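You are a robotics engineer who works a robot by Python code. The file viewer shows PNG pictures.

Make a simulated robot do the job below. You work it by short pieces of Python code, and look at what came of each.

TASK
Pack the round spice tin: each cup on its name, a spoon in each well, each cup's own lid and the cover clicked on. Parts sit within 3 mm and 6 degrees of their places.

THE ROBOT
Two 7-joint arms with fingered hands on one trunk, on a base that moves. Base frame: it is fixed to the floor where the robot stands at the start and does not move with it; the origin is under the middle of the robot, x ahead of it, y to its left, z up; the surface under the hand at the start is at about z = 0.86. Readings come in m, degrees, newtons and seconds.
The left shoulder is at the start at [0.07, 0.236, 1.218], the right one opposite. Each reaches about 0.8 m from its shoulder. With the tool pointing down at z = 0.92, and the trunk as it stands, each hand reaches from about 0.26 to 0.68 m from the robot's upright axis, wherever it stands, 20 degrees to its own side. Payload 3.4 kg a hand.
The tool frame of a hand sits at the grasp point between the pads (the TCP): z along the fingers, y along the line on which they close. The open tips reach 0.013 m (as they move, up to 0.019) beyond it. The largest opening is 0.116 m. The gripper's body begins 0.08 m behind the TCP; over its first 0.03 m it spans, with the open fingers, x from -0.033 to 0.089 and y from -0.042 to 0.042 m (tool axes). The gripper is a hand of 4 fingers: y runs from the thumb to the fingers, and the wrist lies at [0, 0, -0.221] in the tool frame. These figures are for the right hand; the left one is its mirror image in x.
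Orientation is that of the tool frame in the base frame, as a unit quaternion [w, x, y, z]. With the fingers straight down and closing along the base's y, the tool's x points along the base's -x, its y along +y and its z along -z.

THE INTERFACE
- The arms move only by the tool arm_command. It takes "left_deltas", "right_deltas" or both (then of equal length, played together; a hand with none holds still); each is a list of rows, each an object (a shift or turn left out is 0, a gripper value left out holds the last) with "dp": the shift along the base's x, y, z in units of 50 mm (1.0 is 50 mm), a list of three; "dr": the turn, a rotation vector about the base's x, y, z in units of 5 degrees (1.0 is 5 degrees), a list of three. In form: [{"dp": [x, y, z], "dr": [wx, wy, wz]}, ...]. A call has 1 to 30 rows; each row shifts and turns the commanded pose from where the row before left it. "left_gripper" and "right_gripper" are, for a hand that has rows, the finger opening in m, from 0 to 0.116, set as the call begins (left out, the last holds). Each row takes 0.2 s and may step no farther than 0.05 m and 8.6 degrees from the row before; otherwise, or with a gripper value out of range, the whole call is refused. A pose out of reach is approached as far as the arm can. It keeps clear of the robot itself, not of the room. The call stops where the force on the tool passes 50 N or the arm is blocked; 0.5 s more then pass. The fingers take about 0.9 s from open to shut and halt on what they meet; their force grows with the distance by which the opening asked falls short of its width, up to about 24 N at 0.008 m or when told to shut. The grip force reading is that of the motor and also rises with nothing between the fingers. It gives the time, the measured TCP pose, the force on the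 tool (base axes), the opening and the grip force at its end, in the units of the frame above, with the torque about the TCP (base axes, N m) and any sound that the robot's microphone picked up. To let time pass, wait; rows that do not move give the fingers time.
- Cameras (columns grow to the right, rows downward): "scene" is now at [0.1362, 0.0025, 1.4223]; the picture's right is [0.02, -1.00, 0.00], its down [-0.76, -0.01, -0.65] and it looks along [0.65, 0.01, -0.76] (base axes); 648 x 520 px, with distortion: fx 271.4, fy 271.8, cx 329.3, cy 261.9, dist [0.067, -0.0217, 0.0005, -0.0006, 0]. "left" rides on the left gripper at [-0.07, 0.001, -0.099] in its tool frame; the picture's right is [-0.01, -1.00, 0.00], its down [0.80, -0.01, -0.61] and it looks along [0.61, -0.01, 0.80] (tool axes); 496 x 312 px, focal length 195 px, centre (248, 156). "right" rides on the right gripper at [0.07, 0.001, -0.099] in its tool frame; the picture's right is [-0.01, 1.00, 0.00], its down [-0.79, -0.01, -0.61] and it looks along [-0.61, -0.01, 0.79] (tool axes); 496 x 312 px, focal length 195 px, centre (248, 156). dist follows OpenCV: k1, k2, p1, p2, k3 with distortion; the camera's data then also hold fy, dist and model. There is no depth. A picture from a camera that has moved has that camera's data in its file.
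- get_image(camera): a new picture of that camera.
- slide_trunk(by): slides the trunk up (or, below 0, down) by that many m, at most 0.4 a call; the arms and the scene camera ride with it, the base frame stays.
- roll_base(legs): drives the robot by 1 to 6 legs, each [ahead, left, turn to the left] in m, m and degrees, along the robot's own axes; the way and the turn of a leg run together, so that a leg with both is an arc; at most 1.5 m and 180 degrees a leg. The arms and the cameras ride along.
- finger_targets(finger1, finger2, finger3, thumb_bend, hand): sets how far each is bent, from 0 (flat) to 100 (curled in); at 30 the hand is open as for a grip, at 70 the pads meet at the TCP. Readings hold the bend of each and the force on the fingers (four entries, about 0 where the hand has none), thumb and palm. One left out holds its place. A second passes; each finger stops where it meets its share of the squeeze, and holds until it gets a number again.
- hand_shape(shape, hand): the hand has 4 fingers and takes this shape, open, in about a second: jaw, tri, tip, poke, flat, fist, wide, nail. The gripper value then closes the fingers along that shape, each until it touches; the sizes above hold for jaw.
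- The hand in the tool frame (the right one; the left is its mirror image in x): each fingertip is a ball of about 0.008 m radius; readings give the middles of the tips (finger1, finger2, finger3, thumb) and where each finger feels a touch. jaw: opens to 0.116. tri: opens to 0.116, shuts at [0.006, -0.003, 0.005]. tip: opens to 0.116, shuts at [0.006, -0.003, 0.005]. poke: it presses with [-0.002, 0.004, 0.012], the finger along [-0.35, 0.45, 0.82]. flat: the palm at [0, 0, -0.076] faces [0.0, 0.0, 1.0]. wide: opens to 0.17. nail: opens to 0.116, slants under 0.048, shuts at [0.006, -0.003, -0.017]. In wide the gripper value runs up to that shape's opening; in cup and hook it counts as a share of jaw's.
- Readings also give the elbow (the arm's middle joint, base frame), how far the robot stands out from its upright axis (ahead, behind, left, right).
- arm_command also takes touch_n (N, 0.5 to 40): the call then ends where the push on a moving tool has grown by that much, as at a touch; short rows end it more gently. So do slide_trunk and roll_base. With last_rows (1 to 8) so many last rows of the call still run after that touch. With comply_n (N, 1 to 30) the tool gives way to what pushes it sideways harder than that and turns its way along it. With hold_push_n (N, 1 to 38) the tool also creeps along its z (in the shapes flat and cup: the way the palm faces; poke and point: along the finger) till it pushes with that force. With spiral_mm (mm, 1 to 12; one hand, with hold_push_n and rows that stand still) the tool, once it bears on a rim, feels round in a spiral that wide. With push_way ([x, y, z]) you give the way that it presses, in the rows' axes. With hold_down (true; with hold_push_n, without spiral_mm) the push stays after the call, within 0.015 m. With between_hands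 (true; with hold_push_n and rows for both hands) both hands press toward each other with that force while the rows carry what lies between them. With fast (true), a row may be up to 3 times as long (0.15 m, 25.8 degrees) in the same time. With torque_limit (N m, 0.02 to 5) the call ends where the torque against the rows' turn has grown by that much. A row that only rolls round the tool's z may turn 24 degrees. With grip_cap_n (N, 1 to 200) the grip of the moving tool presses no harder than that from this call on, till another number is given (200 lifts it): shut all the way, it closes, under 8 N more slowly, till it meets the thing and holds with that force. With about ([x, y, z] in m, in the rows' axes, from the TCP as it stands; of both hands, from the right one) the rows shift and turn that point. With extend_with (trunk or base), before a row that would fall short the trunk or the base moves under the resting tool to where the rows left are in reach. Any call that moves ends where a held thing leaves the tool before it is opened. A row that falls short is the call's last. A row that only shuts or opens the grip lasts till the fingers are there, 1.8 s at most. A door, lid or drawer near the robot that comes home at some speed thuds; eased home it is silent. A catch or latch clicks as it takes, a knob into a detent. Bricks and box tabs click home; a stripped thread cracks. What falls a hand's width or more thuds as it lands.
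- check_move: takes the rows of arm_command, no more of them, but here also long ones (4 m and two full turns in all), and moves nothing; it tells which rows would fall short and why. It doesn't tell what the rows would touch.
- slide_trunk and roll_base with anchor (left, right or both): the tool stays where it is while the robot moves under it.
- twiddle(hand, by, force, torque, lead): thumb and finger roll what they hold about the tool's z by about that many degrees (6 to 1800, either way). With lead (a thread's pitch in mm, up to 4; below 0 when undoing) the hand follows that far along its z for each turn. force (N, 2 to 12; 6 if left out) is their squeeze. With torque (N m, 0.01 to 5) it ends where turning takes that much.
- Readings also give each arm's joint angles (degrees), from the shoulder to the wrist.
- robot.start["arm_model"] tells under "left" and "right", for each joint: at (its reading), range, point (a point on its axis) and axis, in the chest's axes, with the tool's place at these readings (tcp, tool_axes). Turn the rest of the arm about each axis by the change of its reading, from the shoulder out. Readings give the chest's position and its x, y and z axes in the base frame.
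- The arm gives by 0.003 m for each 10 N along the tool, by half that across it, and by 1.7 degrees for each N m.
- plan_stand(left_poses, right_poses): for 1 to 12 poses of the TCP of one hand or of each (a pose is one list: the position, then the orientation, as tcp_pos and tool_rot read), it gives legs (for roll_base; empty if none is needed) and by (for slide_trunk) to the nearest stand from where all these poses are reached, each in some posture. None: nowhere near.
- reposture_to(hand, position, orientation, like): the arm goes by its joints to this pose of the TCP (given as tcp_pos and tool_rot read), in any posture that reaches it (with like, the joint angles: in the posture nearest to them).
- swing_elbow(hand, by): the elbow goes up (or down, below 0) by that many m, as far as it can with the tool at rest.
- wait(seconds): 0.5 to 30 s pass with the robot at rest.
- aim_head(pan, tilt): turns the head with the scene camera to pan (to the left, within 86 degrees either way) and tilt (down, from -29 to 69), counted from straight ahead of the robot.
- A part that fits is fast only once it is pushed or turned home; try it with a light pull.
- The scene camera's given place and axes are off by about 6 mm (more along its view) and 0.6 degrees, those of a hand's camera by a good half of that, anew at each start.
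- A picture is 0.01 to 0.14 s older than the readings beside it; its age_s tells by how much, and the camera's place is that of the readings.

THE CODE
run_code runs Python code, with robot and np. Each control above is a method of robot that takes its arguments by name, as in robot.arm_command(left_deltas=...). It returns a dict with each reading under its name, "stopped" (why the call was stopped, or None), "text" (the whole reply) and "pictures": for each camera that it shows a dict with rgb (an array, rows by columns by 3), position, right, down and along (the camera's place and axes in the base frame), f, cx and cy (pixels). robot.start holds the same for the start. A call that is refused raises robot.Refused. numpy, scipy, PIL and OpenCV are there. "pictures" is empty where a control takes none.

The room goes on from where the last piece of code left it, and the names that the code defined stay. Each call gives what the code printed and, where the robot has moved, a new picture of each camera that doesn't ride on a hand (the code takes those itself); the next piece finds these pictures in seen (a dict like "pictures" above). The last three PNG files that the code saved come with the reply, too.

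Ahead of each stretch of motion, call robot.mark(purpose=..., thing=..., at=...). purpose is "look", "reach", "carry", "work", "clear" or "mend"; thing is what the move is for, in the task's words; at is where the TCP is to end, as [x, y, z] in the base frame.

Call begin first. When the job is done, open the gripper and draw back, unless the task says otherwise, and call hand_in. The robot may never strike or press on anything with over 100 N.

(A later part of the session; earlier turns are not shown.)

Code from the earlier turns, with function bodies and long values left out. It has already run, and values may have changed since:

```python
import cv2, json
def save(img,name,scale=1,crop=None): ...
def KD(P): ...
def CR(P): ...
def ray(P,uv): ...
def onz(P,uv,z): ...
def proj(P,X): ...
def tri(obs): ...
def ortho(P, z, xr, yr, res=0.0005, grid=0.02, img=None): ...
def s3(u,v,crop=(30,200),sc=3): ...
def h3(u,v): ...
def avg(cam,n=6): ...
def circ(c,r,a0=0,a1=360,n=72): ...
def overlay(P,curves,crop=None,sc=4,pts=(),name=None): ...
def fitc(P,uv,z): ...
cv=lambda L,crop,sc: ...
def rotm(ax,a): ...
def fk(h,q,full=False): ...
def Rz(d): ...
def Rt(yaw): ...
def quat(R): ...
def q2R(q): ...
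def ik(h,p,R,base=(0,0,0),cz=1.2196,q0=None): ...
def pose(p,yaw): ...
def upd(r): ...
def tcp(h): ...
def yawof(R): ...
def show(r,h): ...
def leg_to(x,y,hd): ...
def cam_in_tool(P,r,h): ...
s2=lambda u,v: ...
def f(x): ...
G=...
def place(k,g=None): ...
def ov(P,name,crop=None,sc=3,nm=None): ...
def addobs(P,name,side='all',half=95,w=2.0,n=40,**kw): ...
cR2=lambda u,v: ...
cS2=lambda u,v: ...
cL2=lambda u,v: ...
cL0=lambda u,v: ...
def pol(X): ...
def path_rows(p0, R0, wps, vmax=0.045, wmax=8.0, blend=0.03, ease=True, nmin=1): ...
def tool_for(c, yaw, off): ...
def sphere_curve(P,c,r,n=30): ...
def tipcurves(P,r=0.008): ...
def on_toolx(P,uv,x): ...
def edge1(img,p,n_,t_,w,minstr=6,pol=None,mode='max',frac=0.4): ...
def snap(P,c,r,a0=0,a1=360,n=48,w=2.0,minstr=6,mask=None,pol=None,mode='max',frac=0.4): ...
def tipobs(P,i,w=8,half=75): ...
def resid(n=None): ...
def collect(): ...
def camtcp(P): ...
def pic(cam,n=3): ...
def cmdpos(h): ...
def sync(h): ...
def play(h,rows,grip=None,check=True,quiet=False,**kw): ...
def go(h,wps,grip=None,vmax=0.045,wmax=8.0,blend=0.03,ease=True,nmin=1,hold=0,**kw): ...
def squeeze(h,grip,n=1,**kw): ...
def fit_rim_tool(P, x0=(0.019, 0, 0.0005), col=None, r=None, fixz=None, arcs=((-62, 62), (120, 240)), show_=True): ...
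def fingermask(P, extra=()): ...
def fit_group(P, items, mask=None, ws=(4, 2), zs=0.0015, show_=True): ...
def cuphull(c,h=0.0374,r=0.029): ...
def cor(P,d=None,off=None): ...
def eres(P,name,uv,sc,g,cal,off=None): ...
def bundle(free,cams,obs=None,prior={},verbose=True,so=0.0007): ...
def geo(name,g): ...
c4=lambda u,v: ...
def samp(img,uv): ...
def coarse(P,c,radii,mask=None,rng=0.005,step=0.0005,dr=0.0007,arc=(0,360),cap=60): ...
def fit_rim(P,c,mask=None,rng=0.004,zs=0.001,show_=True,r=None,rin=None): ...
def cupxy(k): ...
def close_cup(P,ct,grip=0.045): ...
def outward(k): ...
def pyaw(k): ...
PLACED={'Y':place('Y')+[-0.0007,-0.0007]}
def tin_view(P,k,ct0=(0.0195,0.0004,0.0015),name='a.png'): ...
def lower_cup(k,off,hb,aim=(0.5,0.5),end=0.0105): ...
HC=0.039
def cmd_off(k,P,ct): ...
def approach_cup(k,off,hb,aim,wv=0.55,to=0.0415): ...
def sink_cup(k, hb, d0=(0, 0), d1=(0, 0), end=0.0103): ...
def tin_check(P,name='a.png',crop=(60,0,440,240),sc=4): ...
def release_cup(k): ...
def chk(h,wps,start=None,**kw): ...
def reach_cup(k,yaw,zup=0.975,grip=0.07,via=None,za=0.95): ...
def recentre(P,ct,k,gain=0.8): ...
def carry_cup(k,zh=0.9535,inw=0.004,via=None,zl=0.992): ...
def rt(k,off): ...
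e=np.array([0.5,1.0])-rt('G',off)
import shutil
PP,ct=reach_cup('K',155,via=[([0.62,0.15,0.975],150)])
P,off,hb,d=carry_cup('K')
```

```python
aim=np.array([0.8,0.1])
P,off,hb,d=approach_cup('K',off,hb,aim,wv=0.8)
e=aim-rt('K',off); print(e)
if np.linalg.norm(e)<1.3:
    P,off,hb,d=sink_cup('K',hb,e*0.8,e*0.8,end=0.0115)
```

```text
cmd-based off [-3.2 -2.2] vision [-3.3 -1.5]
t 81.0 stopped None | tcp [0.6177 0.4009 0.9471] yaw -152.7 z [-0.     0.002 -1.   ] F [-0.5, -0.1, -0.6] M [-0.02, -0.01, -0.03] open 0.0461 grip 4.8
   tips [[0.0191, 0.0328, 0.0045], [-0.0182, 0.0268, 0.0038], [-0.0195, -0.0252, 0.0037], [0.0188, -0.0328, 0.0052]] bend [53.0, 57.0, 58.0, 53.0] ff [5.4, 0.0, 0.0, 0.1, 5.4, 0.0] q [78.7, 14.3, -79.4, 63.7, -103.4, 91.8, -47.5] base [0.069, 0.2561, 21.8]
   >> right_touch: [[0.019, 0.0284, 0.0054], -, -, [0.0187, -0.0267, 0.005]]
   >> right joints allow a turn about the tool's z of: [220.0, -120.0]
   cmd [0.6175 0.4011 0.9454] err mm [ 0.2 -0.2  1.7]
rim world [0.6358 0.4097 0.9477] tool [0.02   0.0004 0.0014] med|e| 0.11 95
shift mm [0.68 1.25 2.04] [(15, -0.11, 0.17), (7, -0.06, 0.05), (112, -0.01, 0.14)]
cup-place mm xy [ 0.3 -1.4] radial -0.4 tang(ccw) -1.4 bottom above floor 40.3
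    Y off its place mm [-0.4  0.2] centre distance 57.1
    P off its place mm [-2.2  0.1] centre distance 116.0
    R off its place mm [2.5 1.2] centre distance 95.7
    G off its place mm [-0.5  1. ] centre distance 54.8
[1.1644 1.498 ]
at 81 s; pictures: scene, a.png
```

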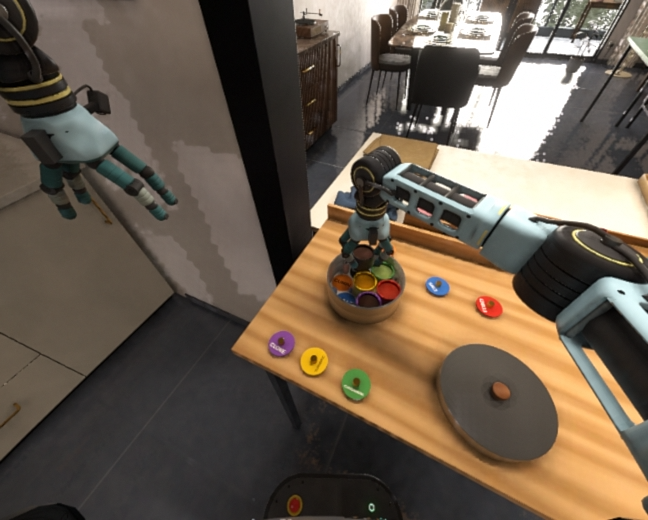

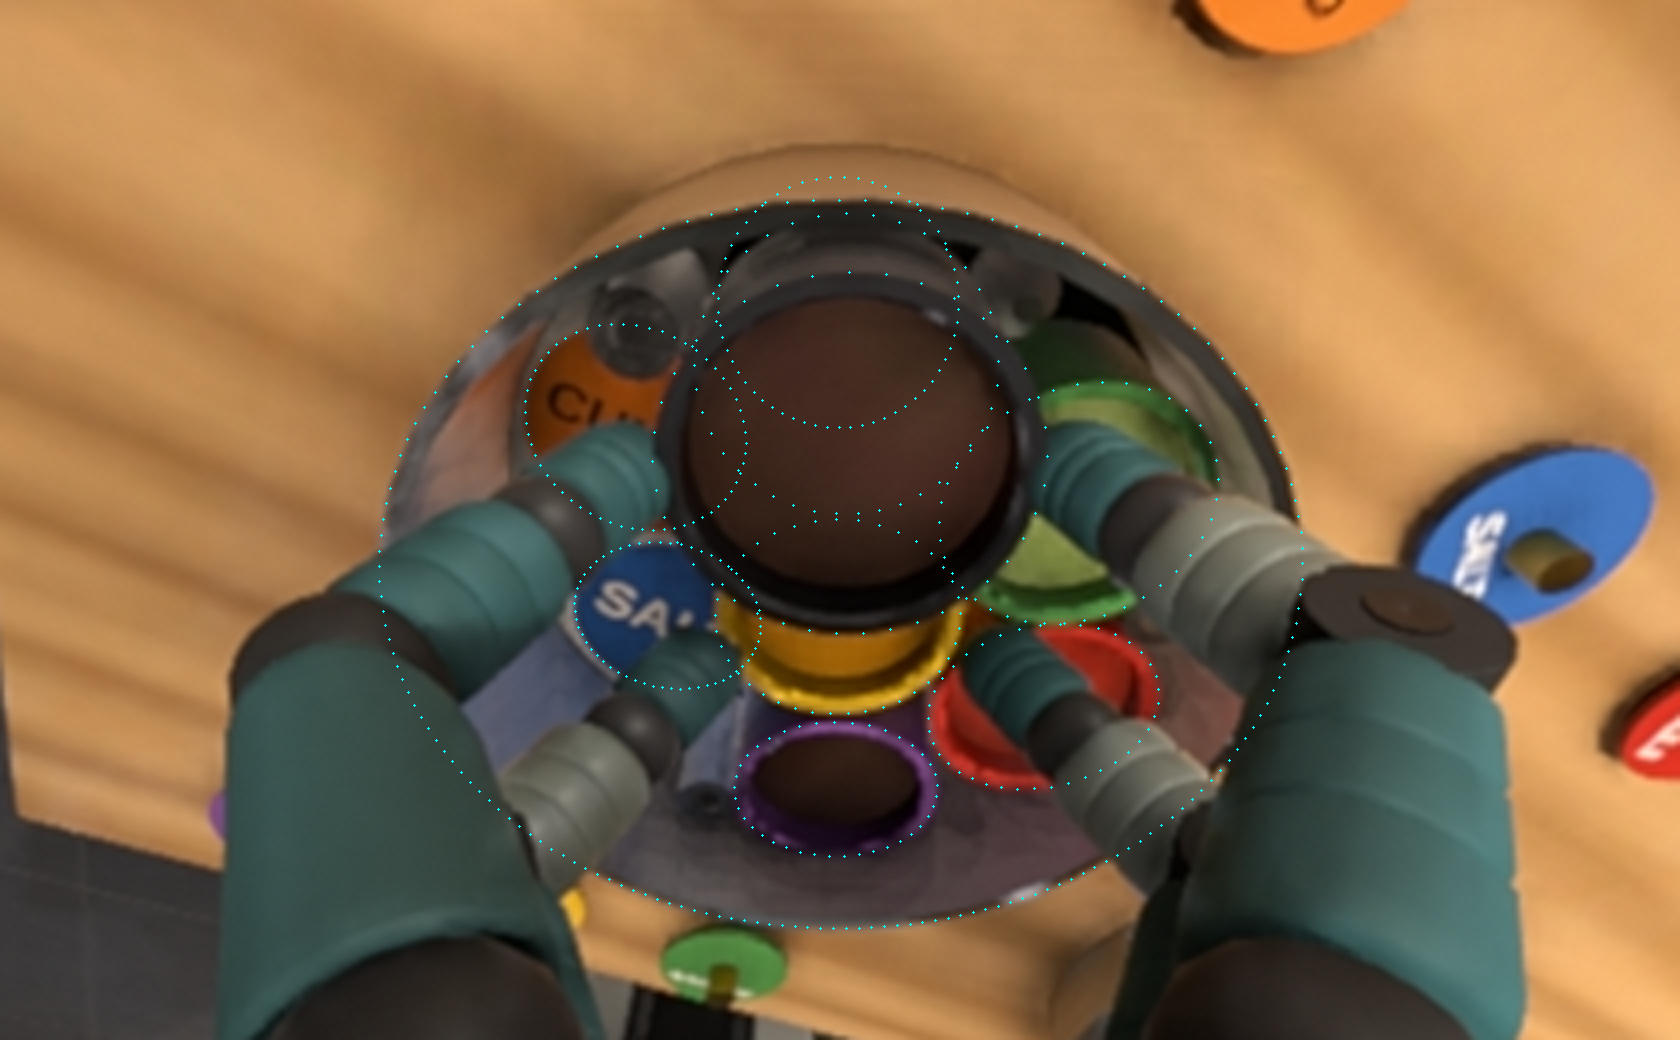

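```python
def shift_cup(k,e,dz=0):
    u_=outward(k); t_=np.array([-u_[1],u_[0]])
    r=play('right',[{'dp':(np.r_[(e[0]*u_+e[1]*t_)/1000,dz]/0.05).tolist()}],check=False)
    Q=pic('right'); return (Q,)+tin_view(Q,k)
P,off,hb,d=shift_cup('K',e)
e=aim-rt('K',off); print(e)
if np.linalg.norm(e)<0.9:
    P,off,hb,d=sink_cup('K',hb,e*0.8,e*0.8,end=0.0115)
```

```text
t 81.8 stopped None | tcp [0.6176 0.4021 0.946 ] yaw -152.7 z [-0.     0.002 -1.   ] F [-0.2, 0.1, -1.1] M [-0.01, 0.02, 0.0] open 0.0468 grip 5.1
   tips [[0.0192, 0.0341, 0.0045], [-0.0191, 0.0288, 0.0038], [-0.0194, -0.0263, 0.0044], [0.0188, -0.0328, 0.0052]] bend [52.0, 56.0, 57.0, 53.0] ff [4.0, 0.1, 0.0, 0.0, 4.0, 0.0] q [78.7, 14.0, -79.4, 63.3, -103.5, 91.7, -47.6] base [0.069, 0.2561, 21.8]
   >> right_touch: [[0.0186, 0.0275, 0.0051], -, -, [0.0193, -0.0269, 0.0049]]
   >> right joints allow a turn about the tool's z of: [220.0, -120.0]
   cmd [0.6178 0.4029 0.9454] err mm [-0.2 -0.8  0.6]
rim world [0.6362 0.4105 0.9458] tool [0.02   0.0007 0.0014] med|e| 0.13 95
shift mm [1.07 0.88 1.16] [(15, -0.08, 0.14), (7, -0.05, 0.05), (114, 0.01, 0.15)]
cup-place mm xy [ 0.4 -0.2] radial 0.2 tang(ccw) -0.4 bottom above floor 39.3
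    Y off its place mm [-0.4 -0. ] centre distance 57.8
    P off its place mm [-2.1  0.3] centre distance 116.4
    R off its place mm [2.4 0.8] centre distance 97.1
    G off its place mm [-0.5  1. ] centre distance 56.0
[0.5943 0.4749]
resync [-0.0002  0.0002 -0.0003]
t 83.9 stopped None | tcp [0.619  0.4043 0.9186] yaw -152.7 z [-0.     0.002 -1.   ] F [0.8, 0.3, 0.2] M [-0.04, 0.01, 0.02] open 0.0455 grip 3.2
   tips [[0.0192, 0.0341, 0.0045], [-0.0187, 0.0247, 0.0035], [-0.0188, -0.0233, 0.0039], [0.0188, -0.0328, 0.0052]] bend [52.0, 59.0, 59.0, 53.0] ff [5.6, 0.1, 0.1, 0.0, 5.5, 0.0] q [76.4, 12.9, -80.8, 61.1, -104.7, 88.7, -48.3] base [0.069, 0.2561, 21.8]
   >> right_touch: [[0.019, 0.0281, 0.0055], -, -, [0.0187, -0.026, 0.0055]]
   >> right joints allow a turn about the tool's z of: [230.0, -120.0]
   cmd [0.6179 0.4037 0.9173] err mm [1.1 0.6 1.3]
rim world [0.6356 0.413  0.9177] tool [0.0199 0.0006 0.001 ] med|e| 0.13 76
shift mm [0.69 1.35 0.35] [(10, 0.02, 0.28), (20, -0.26, 0.17), (93, -0.02, 0.17)]
cup-place mm xy [0.2 1.9] radial 1.0 tang(ccw) 1.6 bottom above floor 12.0
    Y off its place mm [-0.8 -0.1] centre distance 59.0
    P off its place mm [-2.1  0. ] centre distance 117.3
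    R off its place mm [2.4 0.6] centre distance 98.9
    G off its place mm [-0.5 -0.3] centre distance 59.4
at 84 s; pictures: scene, a.png
```

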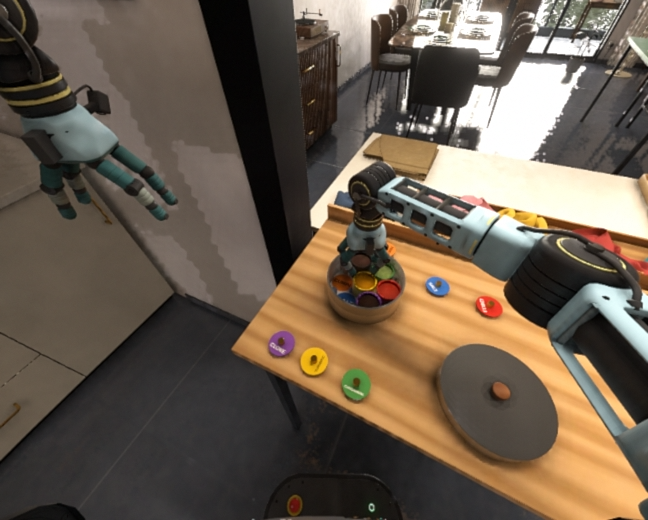

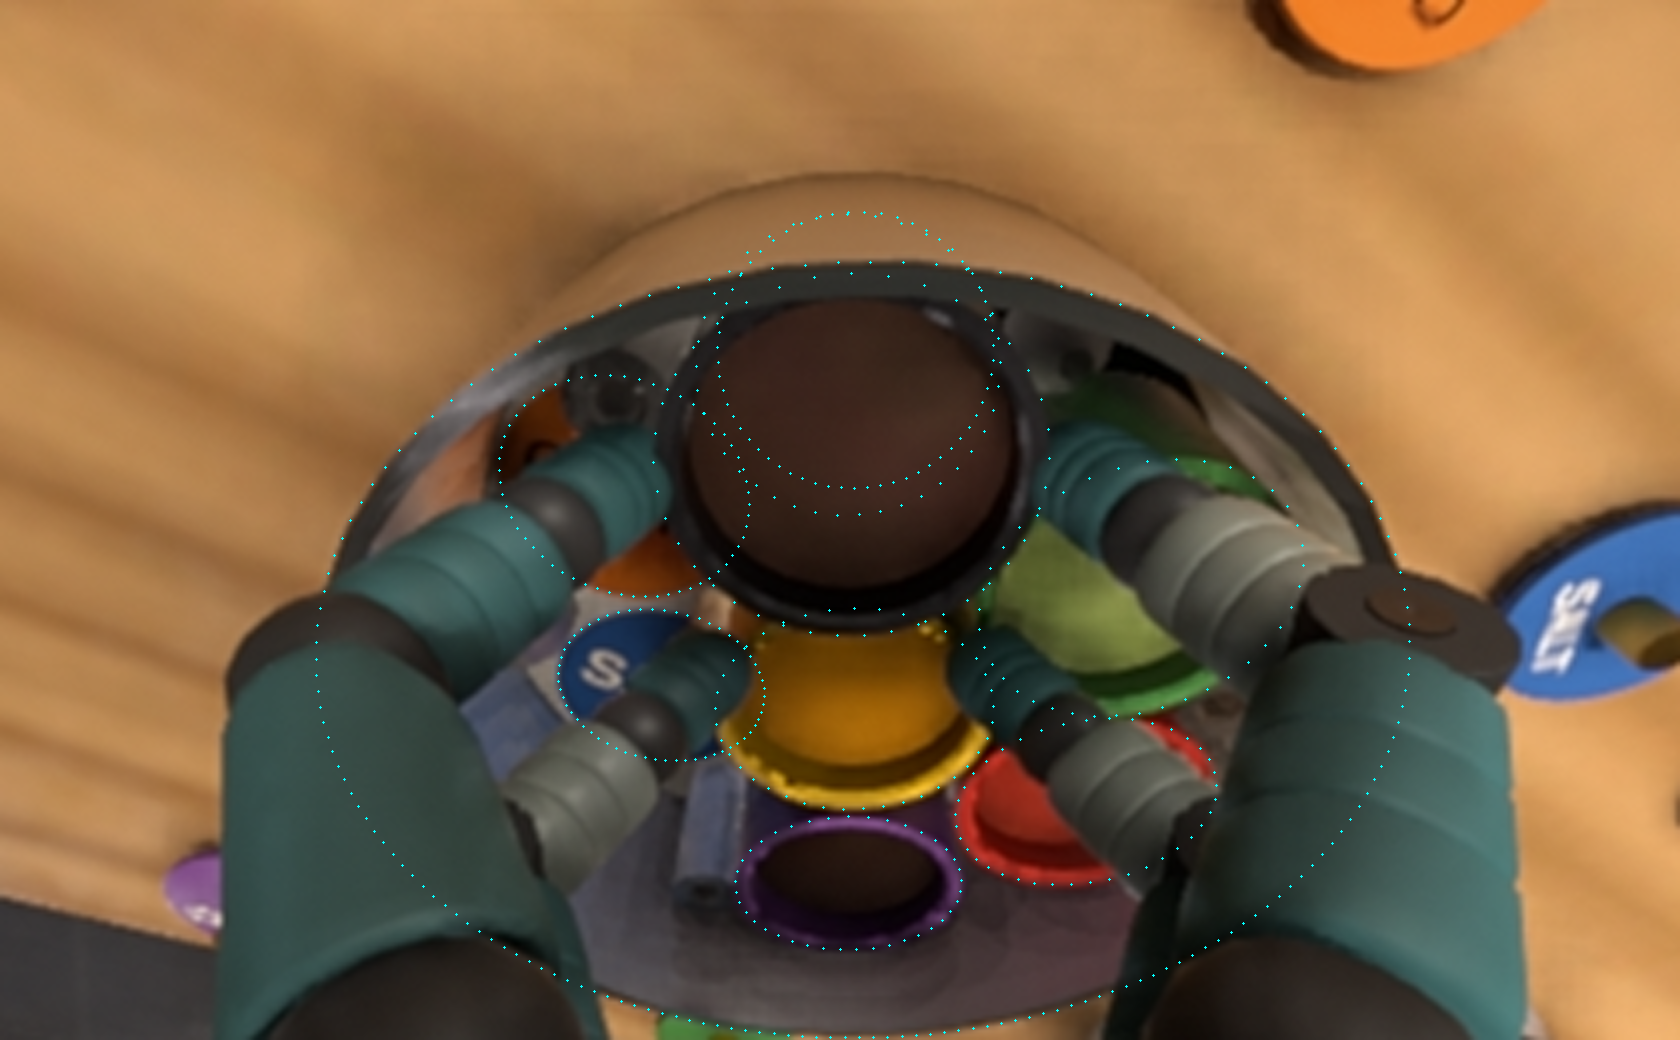

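```python
P,off,hb,d=release_cup('K')
shutil.copy('a.png','b.png')
assert abs(hb)<0.003 and np.linalg.norm(off)<0.0025
PP,ct=reach_cup('B',215,via=[([0.56,0.0,0.975],210)])
```

```text
t 84.9 stopped None | tcp [0.6186 0.4043 0.9193] yaw -152.7 z [ 0.001  0.002 -1.   ] F [1.0, -0.1, 0.0] M [-0.01, 0.03, -0.04] open 0.0612 grip 0.1
   tips [[0.0193, 0.0397, 0.0046], [-0.0185, 0.0376, 0.004], [-0.0188, -0.0382, 0.0051], [0.0188, -0.039, 0.0049]] bend [48.0, 50.0, 49.0, 49.0] ff [0.0, 0.0, 0.1, 0.0, 0.0, 0.1] q [76.5, 13.1, -80.7, 61.2, -104.6, 88.8, -48.4] base [0.069, 0.2561, 21.8]
   >> right joints allow a turn about the tool's z of: [230.0, -120.0]
   cmd [0.6179 0.4037 0.9198] err mm [ 0.7  0.6 -0.5]
rim world [0.6365 0.4123 0.9058] tool [0.0184 0.0008 0.0144] med|e| 0.18 85
shift mm [-1.83  0.05 -1.42] [(9, 0.99, 0.46), (13, -1.19, 0.26), (85, -0.02, 0.21)]
cup-place mm xy [3.5 2.4] radial 4.3 tang(ccw) 0.5 bottom above floor 1.9
    Y off its place mm [5.6 3.5] centre distance 54.9
    P off its place mm [2.4 2.8] centre distance 115.3
    R off its place mm [3.8 1.1] centre distance 100.1
    G off its place mm [1.8 1.9] centre distance 57.8
Traceback (most recent call last):
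  File "code46", line 3, in <module>
    assert abs(hb)<0.003 and np.linalg.norm(off)<0.0025
           ^^^^^^^^^^^^^^^^^^^^^^^^^^^^^^^^^^^^^^^^^^^^
AssertionError
at 85 s; pictures: scene, a.png, b.png
```

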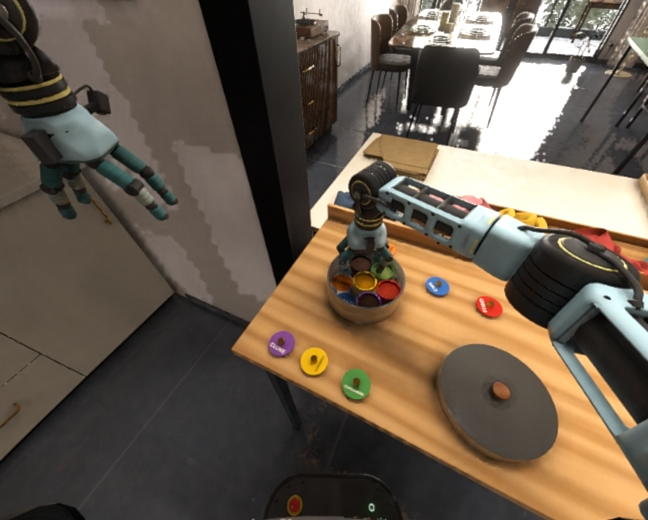

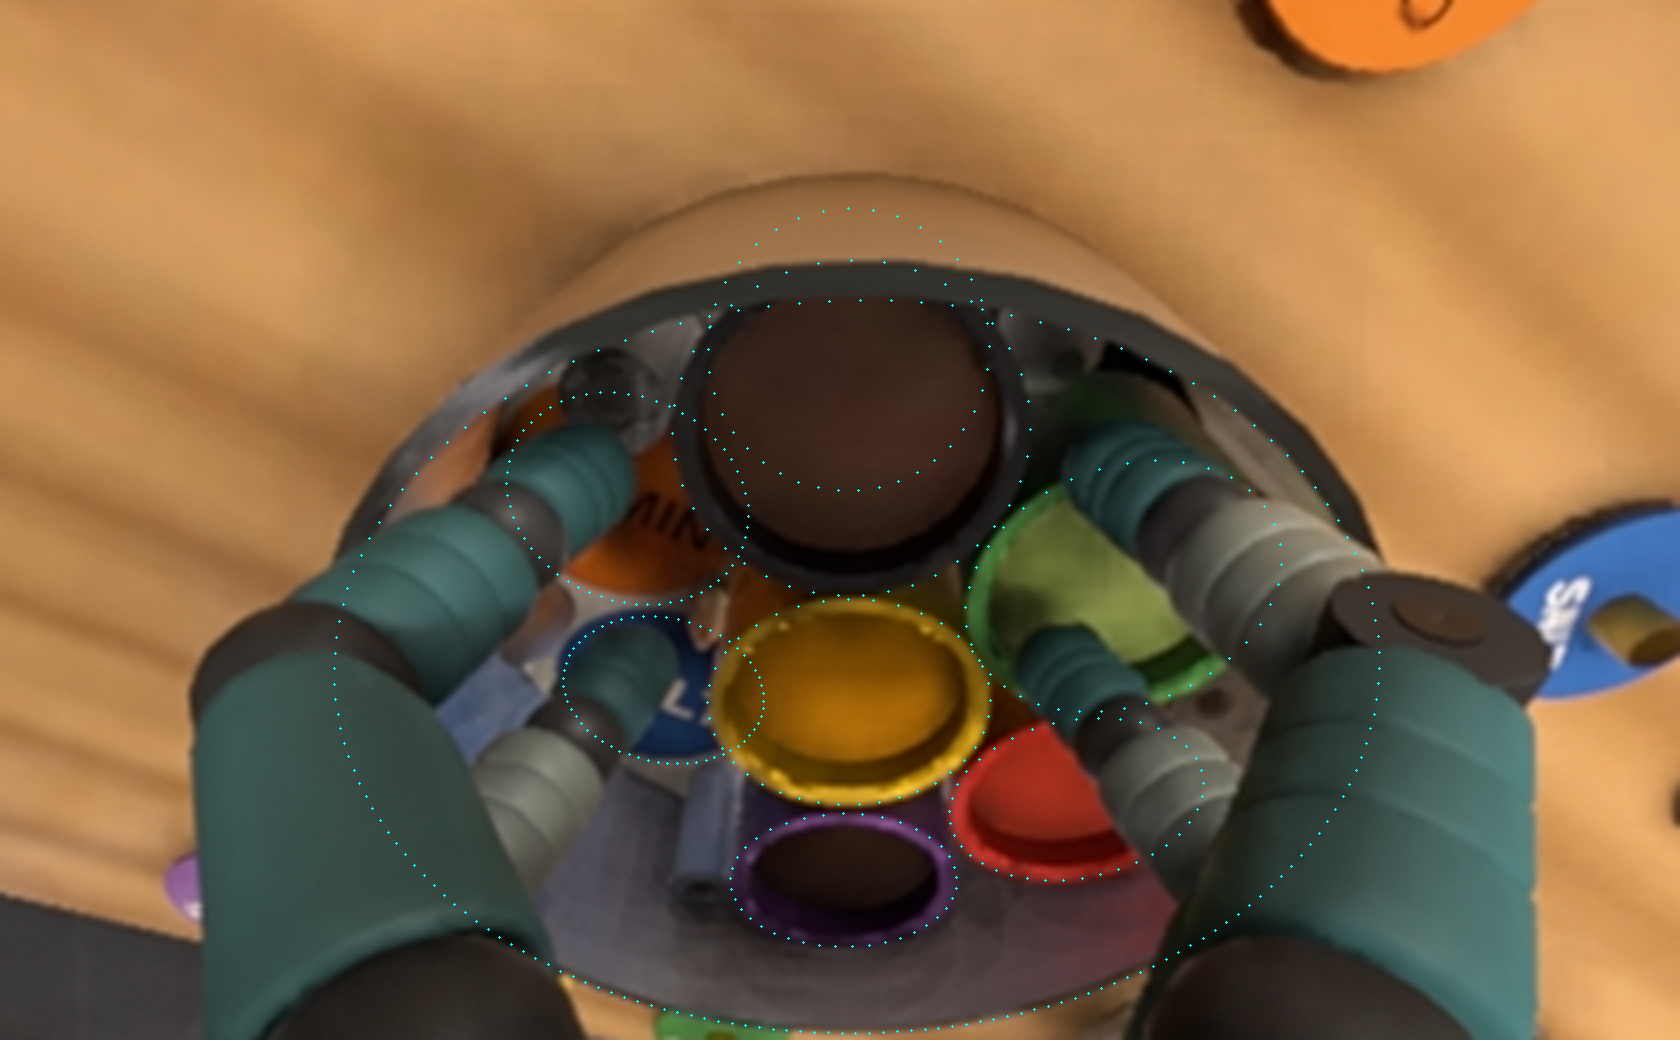

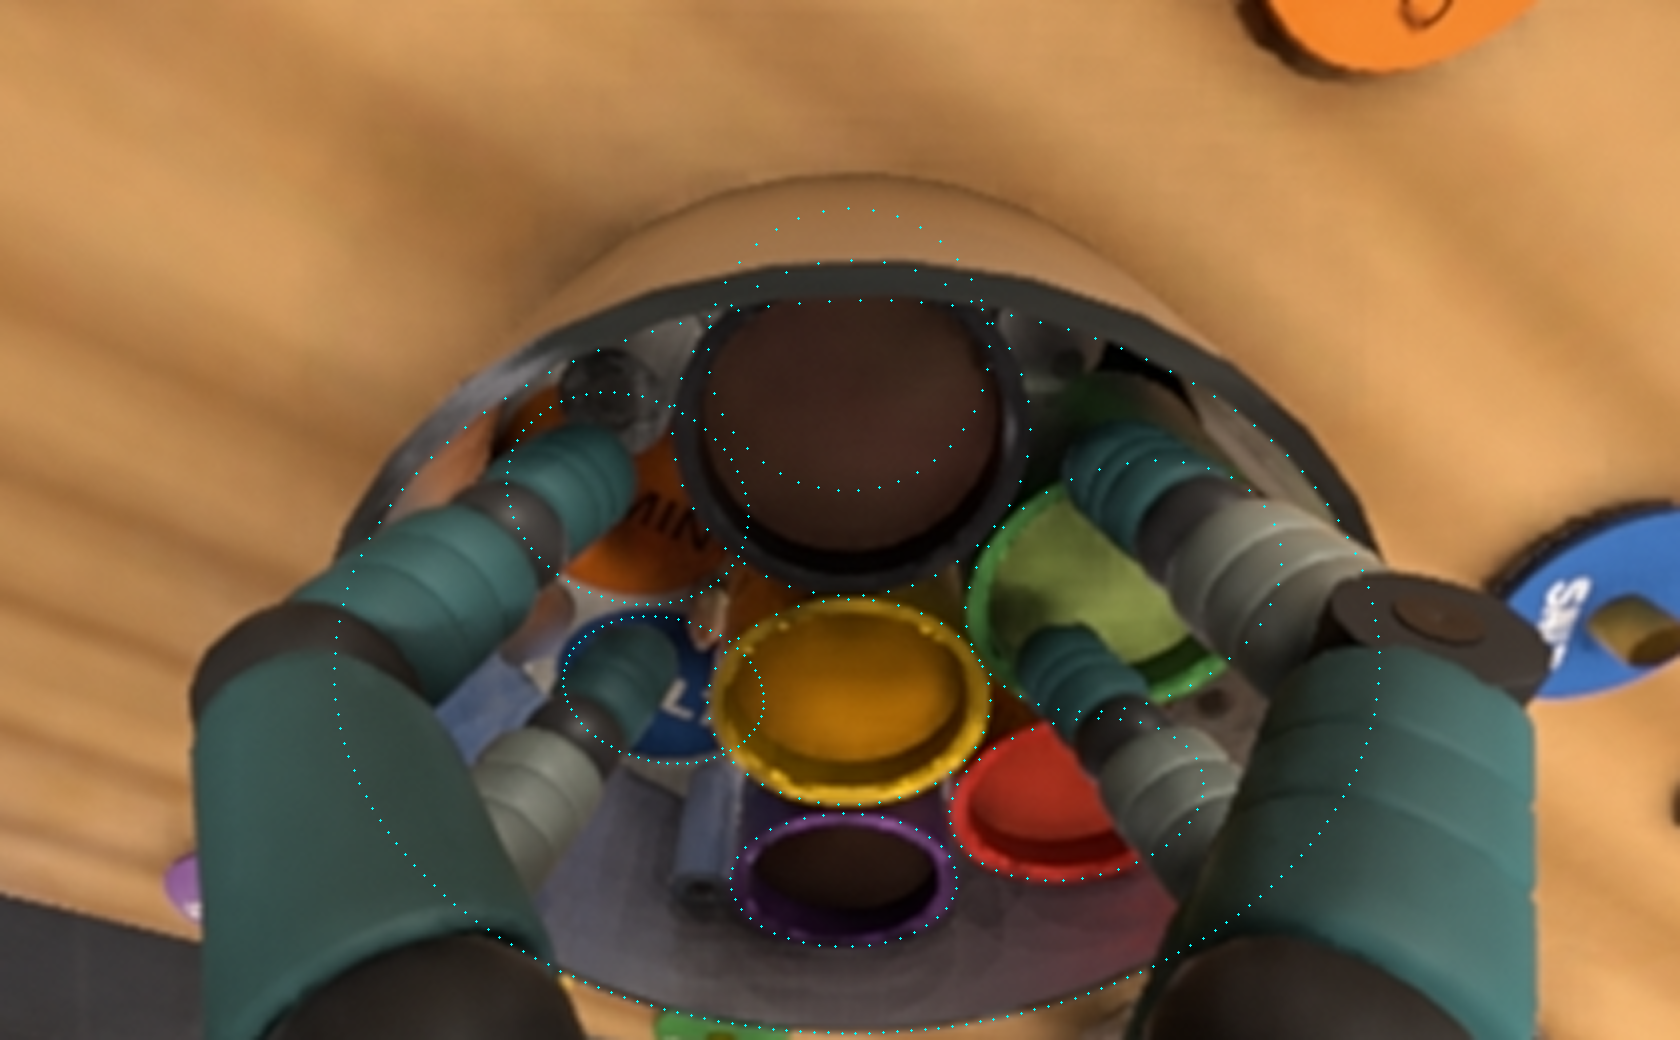

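```python
G['tx']+=0.0003;G['ty']+=0.0005
RIMPOL=(1,0.2,-0.6)
def tin_fit(P,extra=(),show_=True):
    zr=G['zf']+HC; m1=fingermask(P,list(extra)); m=fingermask(P,list(extra)+[cuphull(np.r_[xy,zr]) for xy in PLACED.values()])
    Q=cor(P); H,W=m.shape; inside=np.zeros((H,W),np.uint8); X=circ(np.array([G['tx'],G['ty'],G['zr']]),G['rr']-0.005,n=120); u=proj(Q,X); u=u[abs(u).max(1)<5000]
    cv2.fillPoly(inside,[u.round().astype(np.int32)],1); md=m|(1-inside)
    items=[(*geo('D'+j,G),{'mask':md}) for j in 'KOBPRG' if j not in PLACED]+[(*geo('rim',G),{'n':240,'mask':m1,'pol':RIMPOL})]
    return fit_group(P,items,ws=(7,3,1.5),show_=show_),m1,inside
def tin_view(P,k,ct0=(0.0195,0.0004,0.0015),name='a.png'):
    p,R=P['tcp']; c=fit_rim(P,p+R@np.array(ct0),fingermask(P),rng=0.003); zr=G['zf']+HC; Q=cor(P)
    d,m1,inside=tin_fit(P,[cuphull(c)])
    off=(c[:2]-place(k)-d[:2]); u_=outward(k); t_=np.array([-u_[1],u_[0]])
    print('cup-place mm xy',(off*1000).round(1),'radial %.1f tang(ccw) %.1f'%(off@u_*1000,off@t_*1000),'bottom above floor %.1f'%((c[2]-HC-G['zf']-d[2])*1000))
    cur=[circ(geo(n,G)[0]+d,geo(n,G)[1],n=60) for n in ['D'+j for j in 'KOBPRG' if j not in PLACED]]+[circ(geo('rim',G)[0]+d,G['rr'],n=160),circ(c,G['rC'],n=40),circ(c-[0,0,HC],0.0275,n=40)]
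    for j in PLACED:
        if j==k: continue
        cj=fit_rim(P,np.r_[place(j)+d[:2],zr+d[2]],m1,rng=0.002,zs=0.0003,show_=False); cur.append(circ(cj,G['rC'],n=40))
        print('   ',j,'off its place mm',((cj[:2]-place(j)-d[:2])*1000).round(1),'centre distance %.1f'%(np.linalg.norm(cj[:2]-c[:2])*1000))
    overlay(Q,cur,(40,0,460,260),4,name=name)
    return off,c[2]-HC-G['zf']-d[2],d
p,R=P['tcp']; off,hb,d=tin_view(P,'K',R.T@(np.r_[place('K'),G['zf']+HC]-p),name='b.png')
assert abs(hb)<0.003 and np.linalg.norm(off)<0.0025
PP,ct=reach_cup('B',215,via=[([0.56,0.0,0.975],210)])
```

```text
rim world [0.6365 0.4123 0.9058] tool [0.0185 0.0008 0.0143] med|e| 0.18 86
shift mm [1.78 1.74 0.65] [(15, 0.1, 0.17), (26, -0.19, 0.17), (115, -0.01, 0.18)]
cup-place mm xy [-0.4  0.2] radial -0.2 tang(ccw) 0.4 bottom above floor -0.2
    Y off its place mm [1.7 1.3] centre distance 54.8
    P off its place mm [-1.3  0.7] centre distance 115.0
    R off its place mm [ 0.4 -0.7] centre distance 99.4
    G off its place mm [-0.9  0.8] centre distance 56.6
t 90.0 stopped None | tcp [ 0.4254 -0.2481  0.9012] yaw -145.0 z [-0.001  0.004 -1.   ] F [0.8, -0.4, 0.3] M [0.01, 0.0, 0.0] open 0.0694 grip 0.0
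   tips [[0.0194, 0.0414, 0.0053], [-0.0192, 0.0431, 0.0045], [-0.0185, -0.0425, 0.0053], [0.0186, -0.0425, 0.0057]] bend [46.0, 46.0, 46.0, 46.0] ff [0.0, 0.0, 0.0, 0.0, 0.0, 0.1] q [69.8, 132.2, -100.6, 109.1, -84.5, 61.5, -129.1] base [0.069, 0.2561, 21.8]
   >> right joints allow a turn about the tool's z of: [300.0, -40.0]
   cmd [ 0.4252 -0.2482  0.9016] err mm [ 0.2  0.1 -0.4]
rim world [ 0.4404 -0.2357  0.9003] tool [ 0.0191 -0.0005  0.0015] med|e| 0.07 120
at 90 s; pictures: scene, b.png, a.png
```

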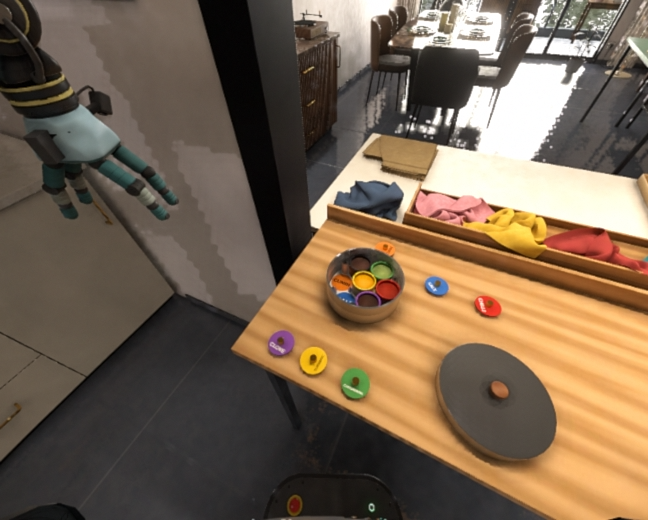

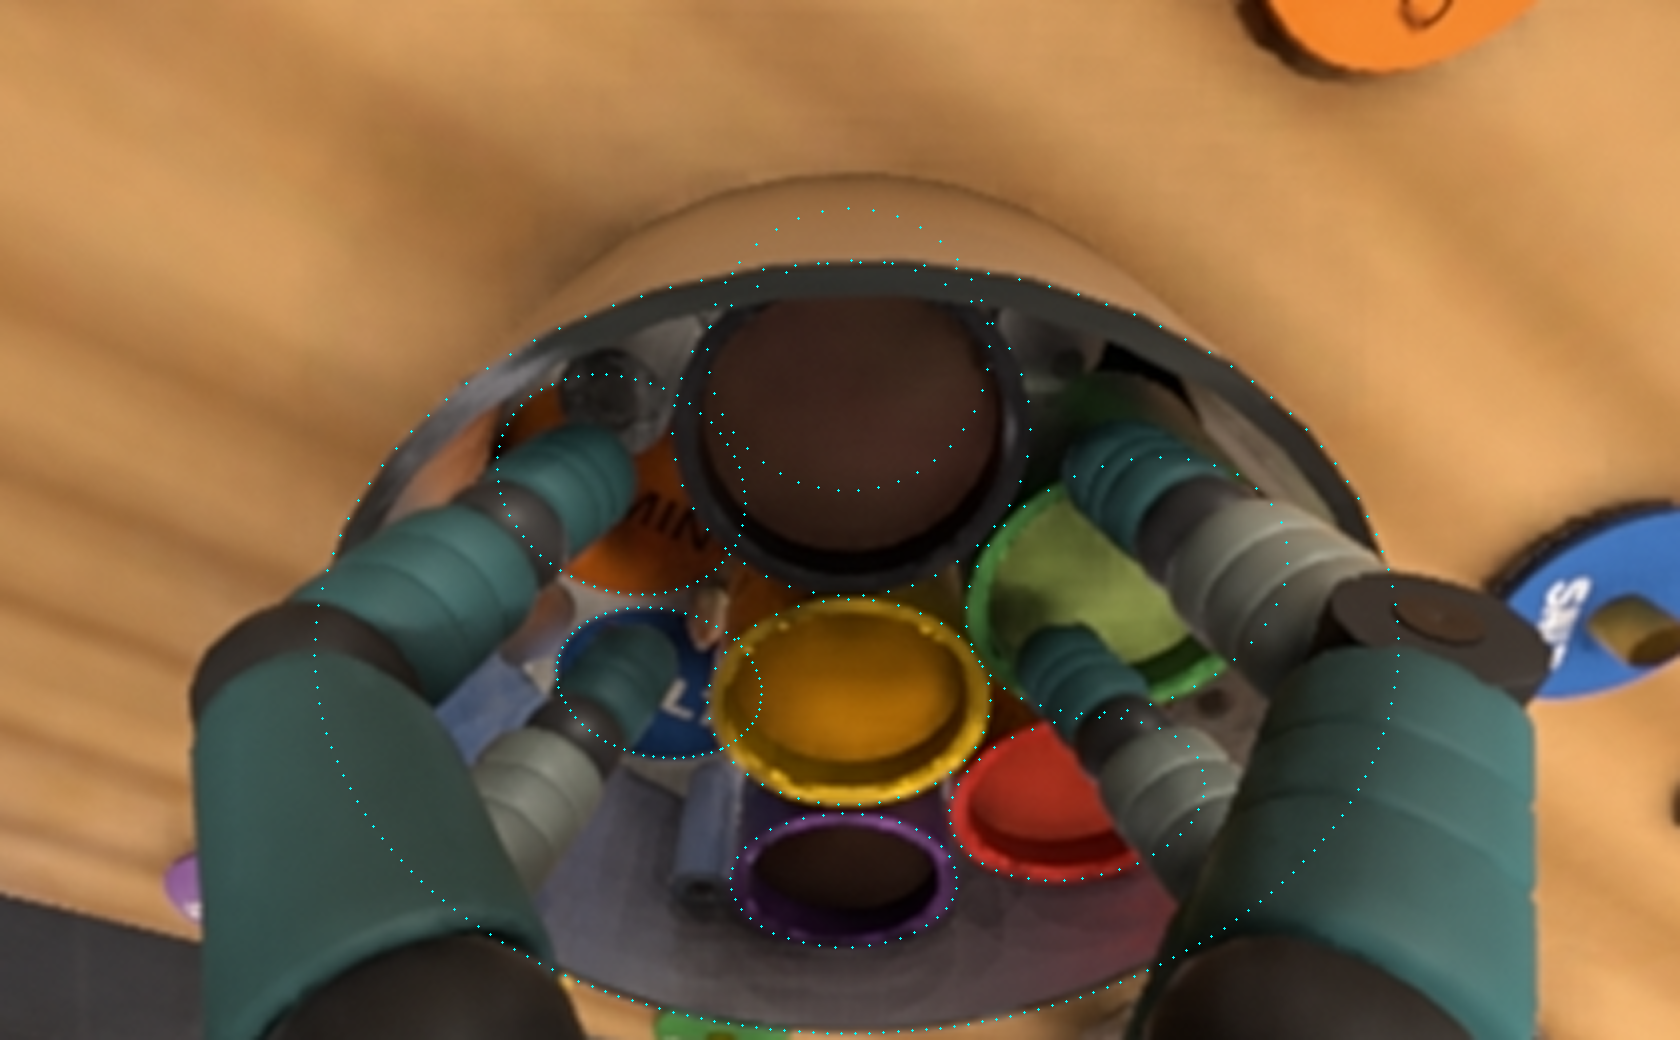

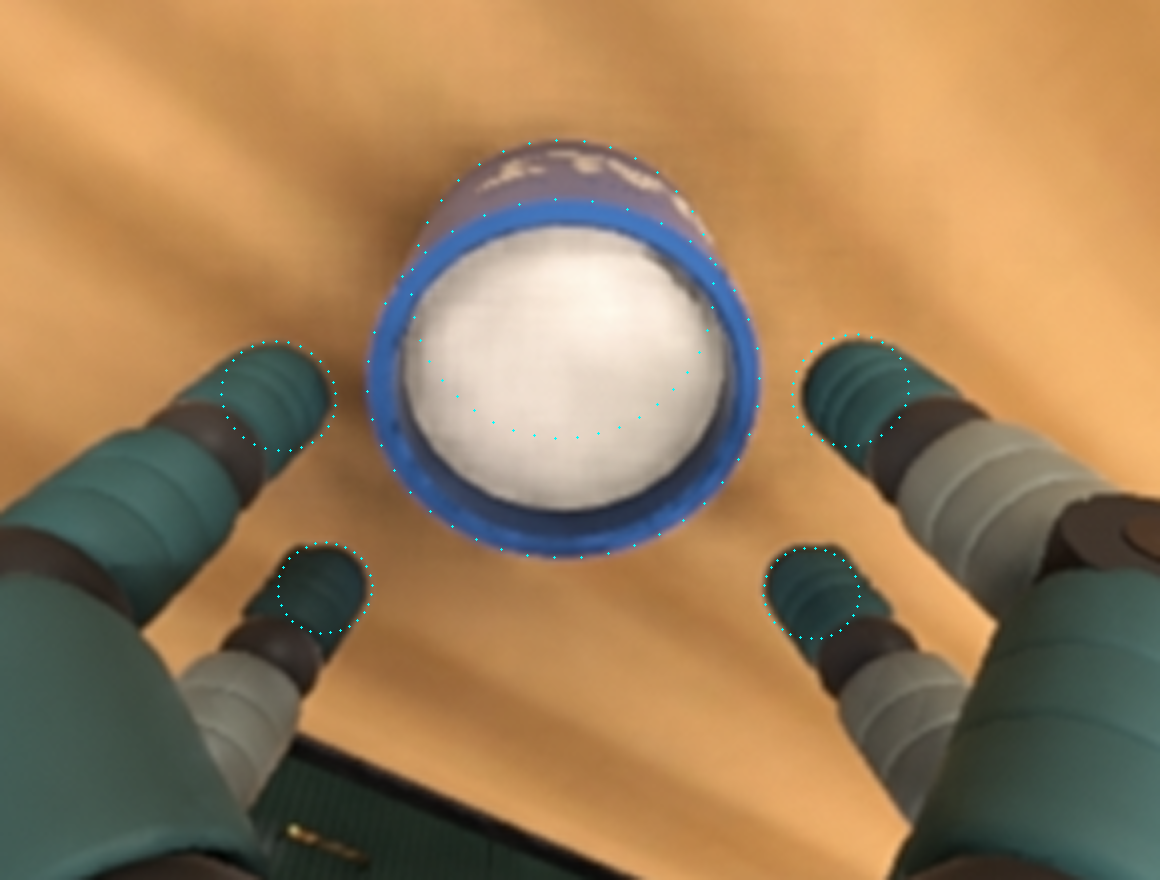

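```python
r=close_cup(PP,ct)
P,off,hb,d=carry_cup('B',via=[([0.52,0.03,0.995],262)])
```

```text
t 92.1 stopped None | tcp [ 0.4252 -0.2477  0.9015] yaw -145.0 z [-0.001  0.004 -1.   ] F [-0.2, 0.8, -0.3] M [0.04, -0.01, -0.05] open 0.0454 grip 3.5
   tips [[0.0192, 0.0349, 0.0052], [-0.0183, 0.0243, 0.0031], [-0.0189, -0.0249, 0.004], [0.0189, -0.0325, 0.005]] bend [52.0, 59.0, 58.0, 53.0] ff [5.5, 0.1, 0.1, 0.0, 5.6, 0.0] q [69.8, 132.3, -100.5, 109.3, -84.5, 61.5, -129.1] base [0.069, 0.2561, 21.8]
   >> left_mean force: [-0.05, 0.18, 0.09]
   >> right_mean force: [-0.03, -0.14, 0.07]
   >> right_touch: [[0.0188, 0.0275, 0.0047], -, -, [0.018, -0.0253, 0.0043]]
   >> right joints allow a turn about the tool's z of: [300.0, -40.0]
   cmd [ 0.4247 -0.2476  0.9016] err mm [ 0.5 -0.1 -0.1]
sync [-0.     -0.0002  0.0001]
t 97.6 stopped None | tcp [0.5559 0.4011 0.9554] yaw -32.8 z [-0.006  0.002 -1.   ] F [0.9, -0.3, 0.1] M [0.02, 0.0, -0.04] open 0.0461 grip 2.9
   tips [[0.0192, 0.0349, 0.0052], [-0.0193, 0.0273, 0.0049], [-0.0189, -0.0281, 0.0041], [0.0189, -0.0325, 0.005]] bend [52.0, 57.0, 56.0, 53.0] ff [3.5, 0.0, 0.1, 0.0, 3.4, 0.0] q [75.6, 18.3, -77.7, 81.0, -104.7, 95.2, -154.9] base [0.069, 0.2561, 21.8]
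   >> right_touch: [[0.0185, 0.0289, 0.005], -, -, [0.0175, -0.0261, 0.0057]]
   >> right joints allow a turn about the tool's z of: [340.0, -10.0]
   cmd [0.5556 0.4023 0.9535] err mm [ 0.3 -1.2  1.9]
sync [ 0.0001 -0.0003 -0.0006]
rim world [0.5418 0.4132 0.9536] tool [0.0189 0.0013 0.0019] med|e| 0.21 93
shift mm [0.34 1.19 0.01] [(17, -0.26, 0.04), (6, -0.28, 0.17), (140, 0.03, 0.13)]
cup-place mm xy [ 5.3 -3.2] radial -6.2 tang(ccw) -0.2 bottom above floor 48.3
    Y off its place mm [ 1.9 -0.2] centre distance 52.7
    P off its place mm [-1.6  0.8] centre distance 54.1
    R off its place mm [0.2 0.4] centre distance 93.6
    G off its place mm [-2.3  1.4] centre distance 105.5
    K off its place mm [ 0.1 -0. ] centre distance 93.8
at 98 s; pictures: scene, a.png
```

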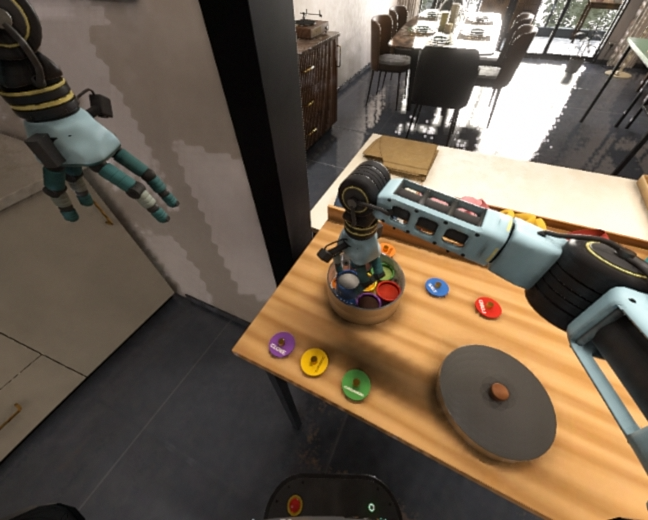

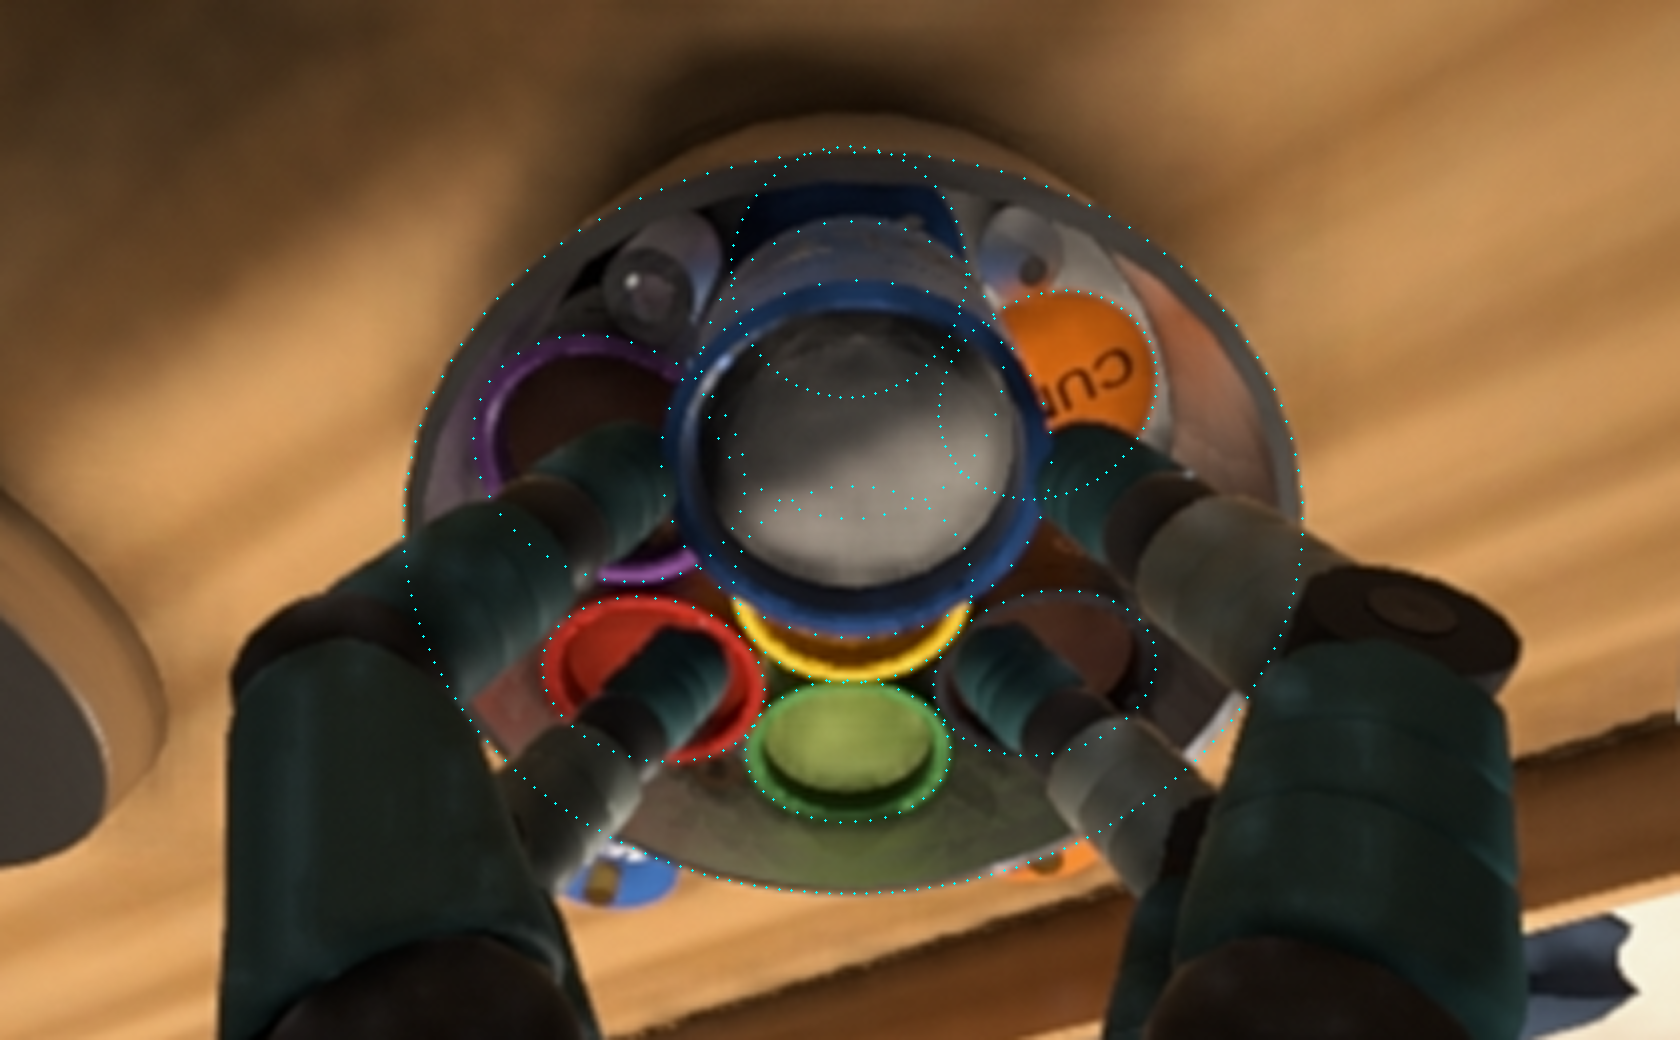

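```python
aim=np.array([0.5,-1.1])
P,off,hb,d=approach_cup('B',off,hb,aim,wv=0.8,to=0.042)
e=aim-rt('B',off); print(e)
if np.linalg.norm(e)<1.3:
    P,off,hb,d=sink_cup('B',hb,e*0.8,e*0.8+[0,1.2],end=0.0115)
```

```text
cmd-based off [ 4.4 -1.7] vision [ 5.3 -3.2]
t 98.9 stopped None | tcp [0.5499 0.4067 0.9473] yaw -32.8 z [-0.006  0.002 -1.   ] F [-0.1, -0.1, -2.1] M [0.0, -0.05, 0.03] open 0.046 grip 3.8
   tips [[0.0192, 0.0349, 0.0052], [-0.0188, 0.0246, 0.0038], [-0.0191, -0.0269, 0.0032], [0.0188, -0.0319, 0.0036]] bend [52.0, 58.0, 58.0, 53.0] ff [4.2, 0.0, 0.0, 0.0, 4.3, 0.1] q [74.9, 17.6, -78.3, 80.8, -105.2, 94.4, -154.3] base [0.069, 0.2561, 21.8]
   >> right_touch: [[0.0197, 0.0284, 0.0051], -, -, [0.0178, -0.0264, 0.0047]]
   >> right joints allow a turn about the tool's z of: [340.0, -10.0]
   cmd [0.5508 0.4062 0.9466] err mm [-0.9  0.5  0.7]
rim world [0.5353 0.4161 0.9454] tool [0.0188 0.001  0.0026] med|e| 0.17 95
shift mm [-1.58  0.28  0.81] [(17, -0.35, 0.17), (123, 0.04, 0.15)]
cup-place mm xy [0.8 0.7] radial -0.3 tang(ccw) -1.0 bottom above floor 39.3
    Y off its place mm [1.2 0.1] centre distance 57.9
    P off its place mm [-1.7  0.9] centre distance 57.2
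    R off its place mm [-0.3  1. ] centre distance 98.3
    G off its place mm [-2.7  1.6] centre distance 111.0
    K off its place mm [-0.5  0. ] centre distance 97.8
[ 0.7594 -0.1156]
resync [-0.0002 -0.0004 -0.0002]
t 100.9 stopped None | tcp [0.5484 0.4049 0.9168] yaw -32.8 z [-0.006  0.002 -1.   ] F [0.3, -0.1, 0.0] M [0.0, -0.03, -0.04] open 0.0452 grip 3.9
   tips [[0.0192, 0.0349, 0.0052], [-0.0192, 0.0236, 0.0024], [-0.019, -0.0248, 0.0041], [0.0188, -0.0319, 0.0036]] bend [52.0, 60.0, 59.0, 53.0] ff [5.9, 0.0, 0.1, 0.1, 5.8, 0.0] q [72.6, 17.6, -80.1, 80.1, -107.0, 91.4, -154.7] base [0.069, 0.2561, 21.8]
   >> right_touch: [[0.0189, 0.0283, 0.0053], -, -, [0.0184, -0.0256, 0.0037]]
   >> right joints allow a turn about the tool's z of: [340.0, -10.0]
   cmd [0.5494 0.4052 0.9187] err mm [-1.  -0.3 -1.9]
rim world [0.5344 0.4156 0.9173] tool [0.0187 0.0011 0.0024] med|e| 0.20 79
shift mm [-1.26  1.07  0.98] [(18, -0.26, 0.17), (88, 0.04, 0.16)]
cup-place mm xy [-0.4 -0.6] radial 0.1 tang(ccw) 0.7 bottom above floor 11.0
    Y off its place mm [-0.3  1.1] centre distance 56.4
    P off its place mm [1.1 0.8] centre distance 55.7
    R off its place mm [ 2.7 -1.6] centre distance 101.4
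    G off its place mm [-2.3  1.3] centre distance 111.8
    K off its place mm [-0.4 -2.1] centre distance 99.2
at 101 s; pictures: scene, a.png
```

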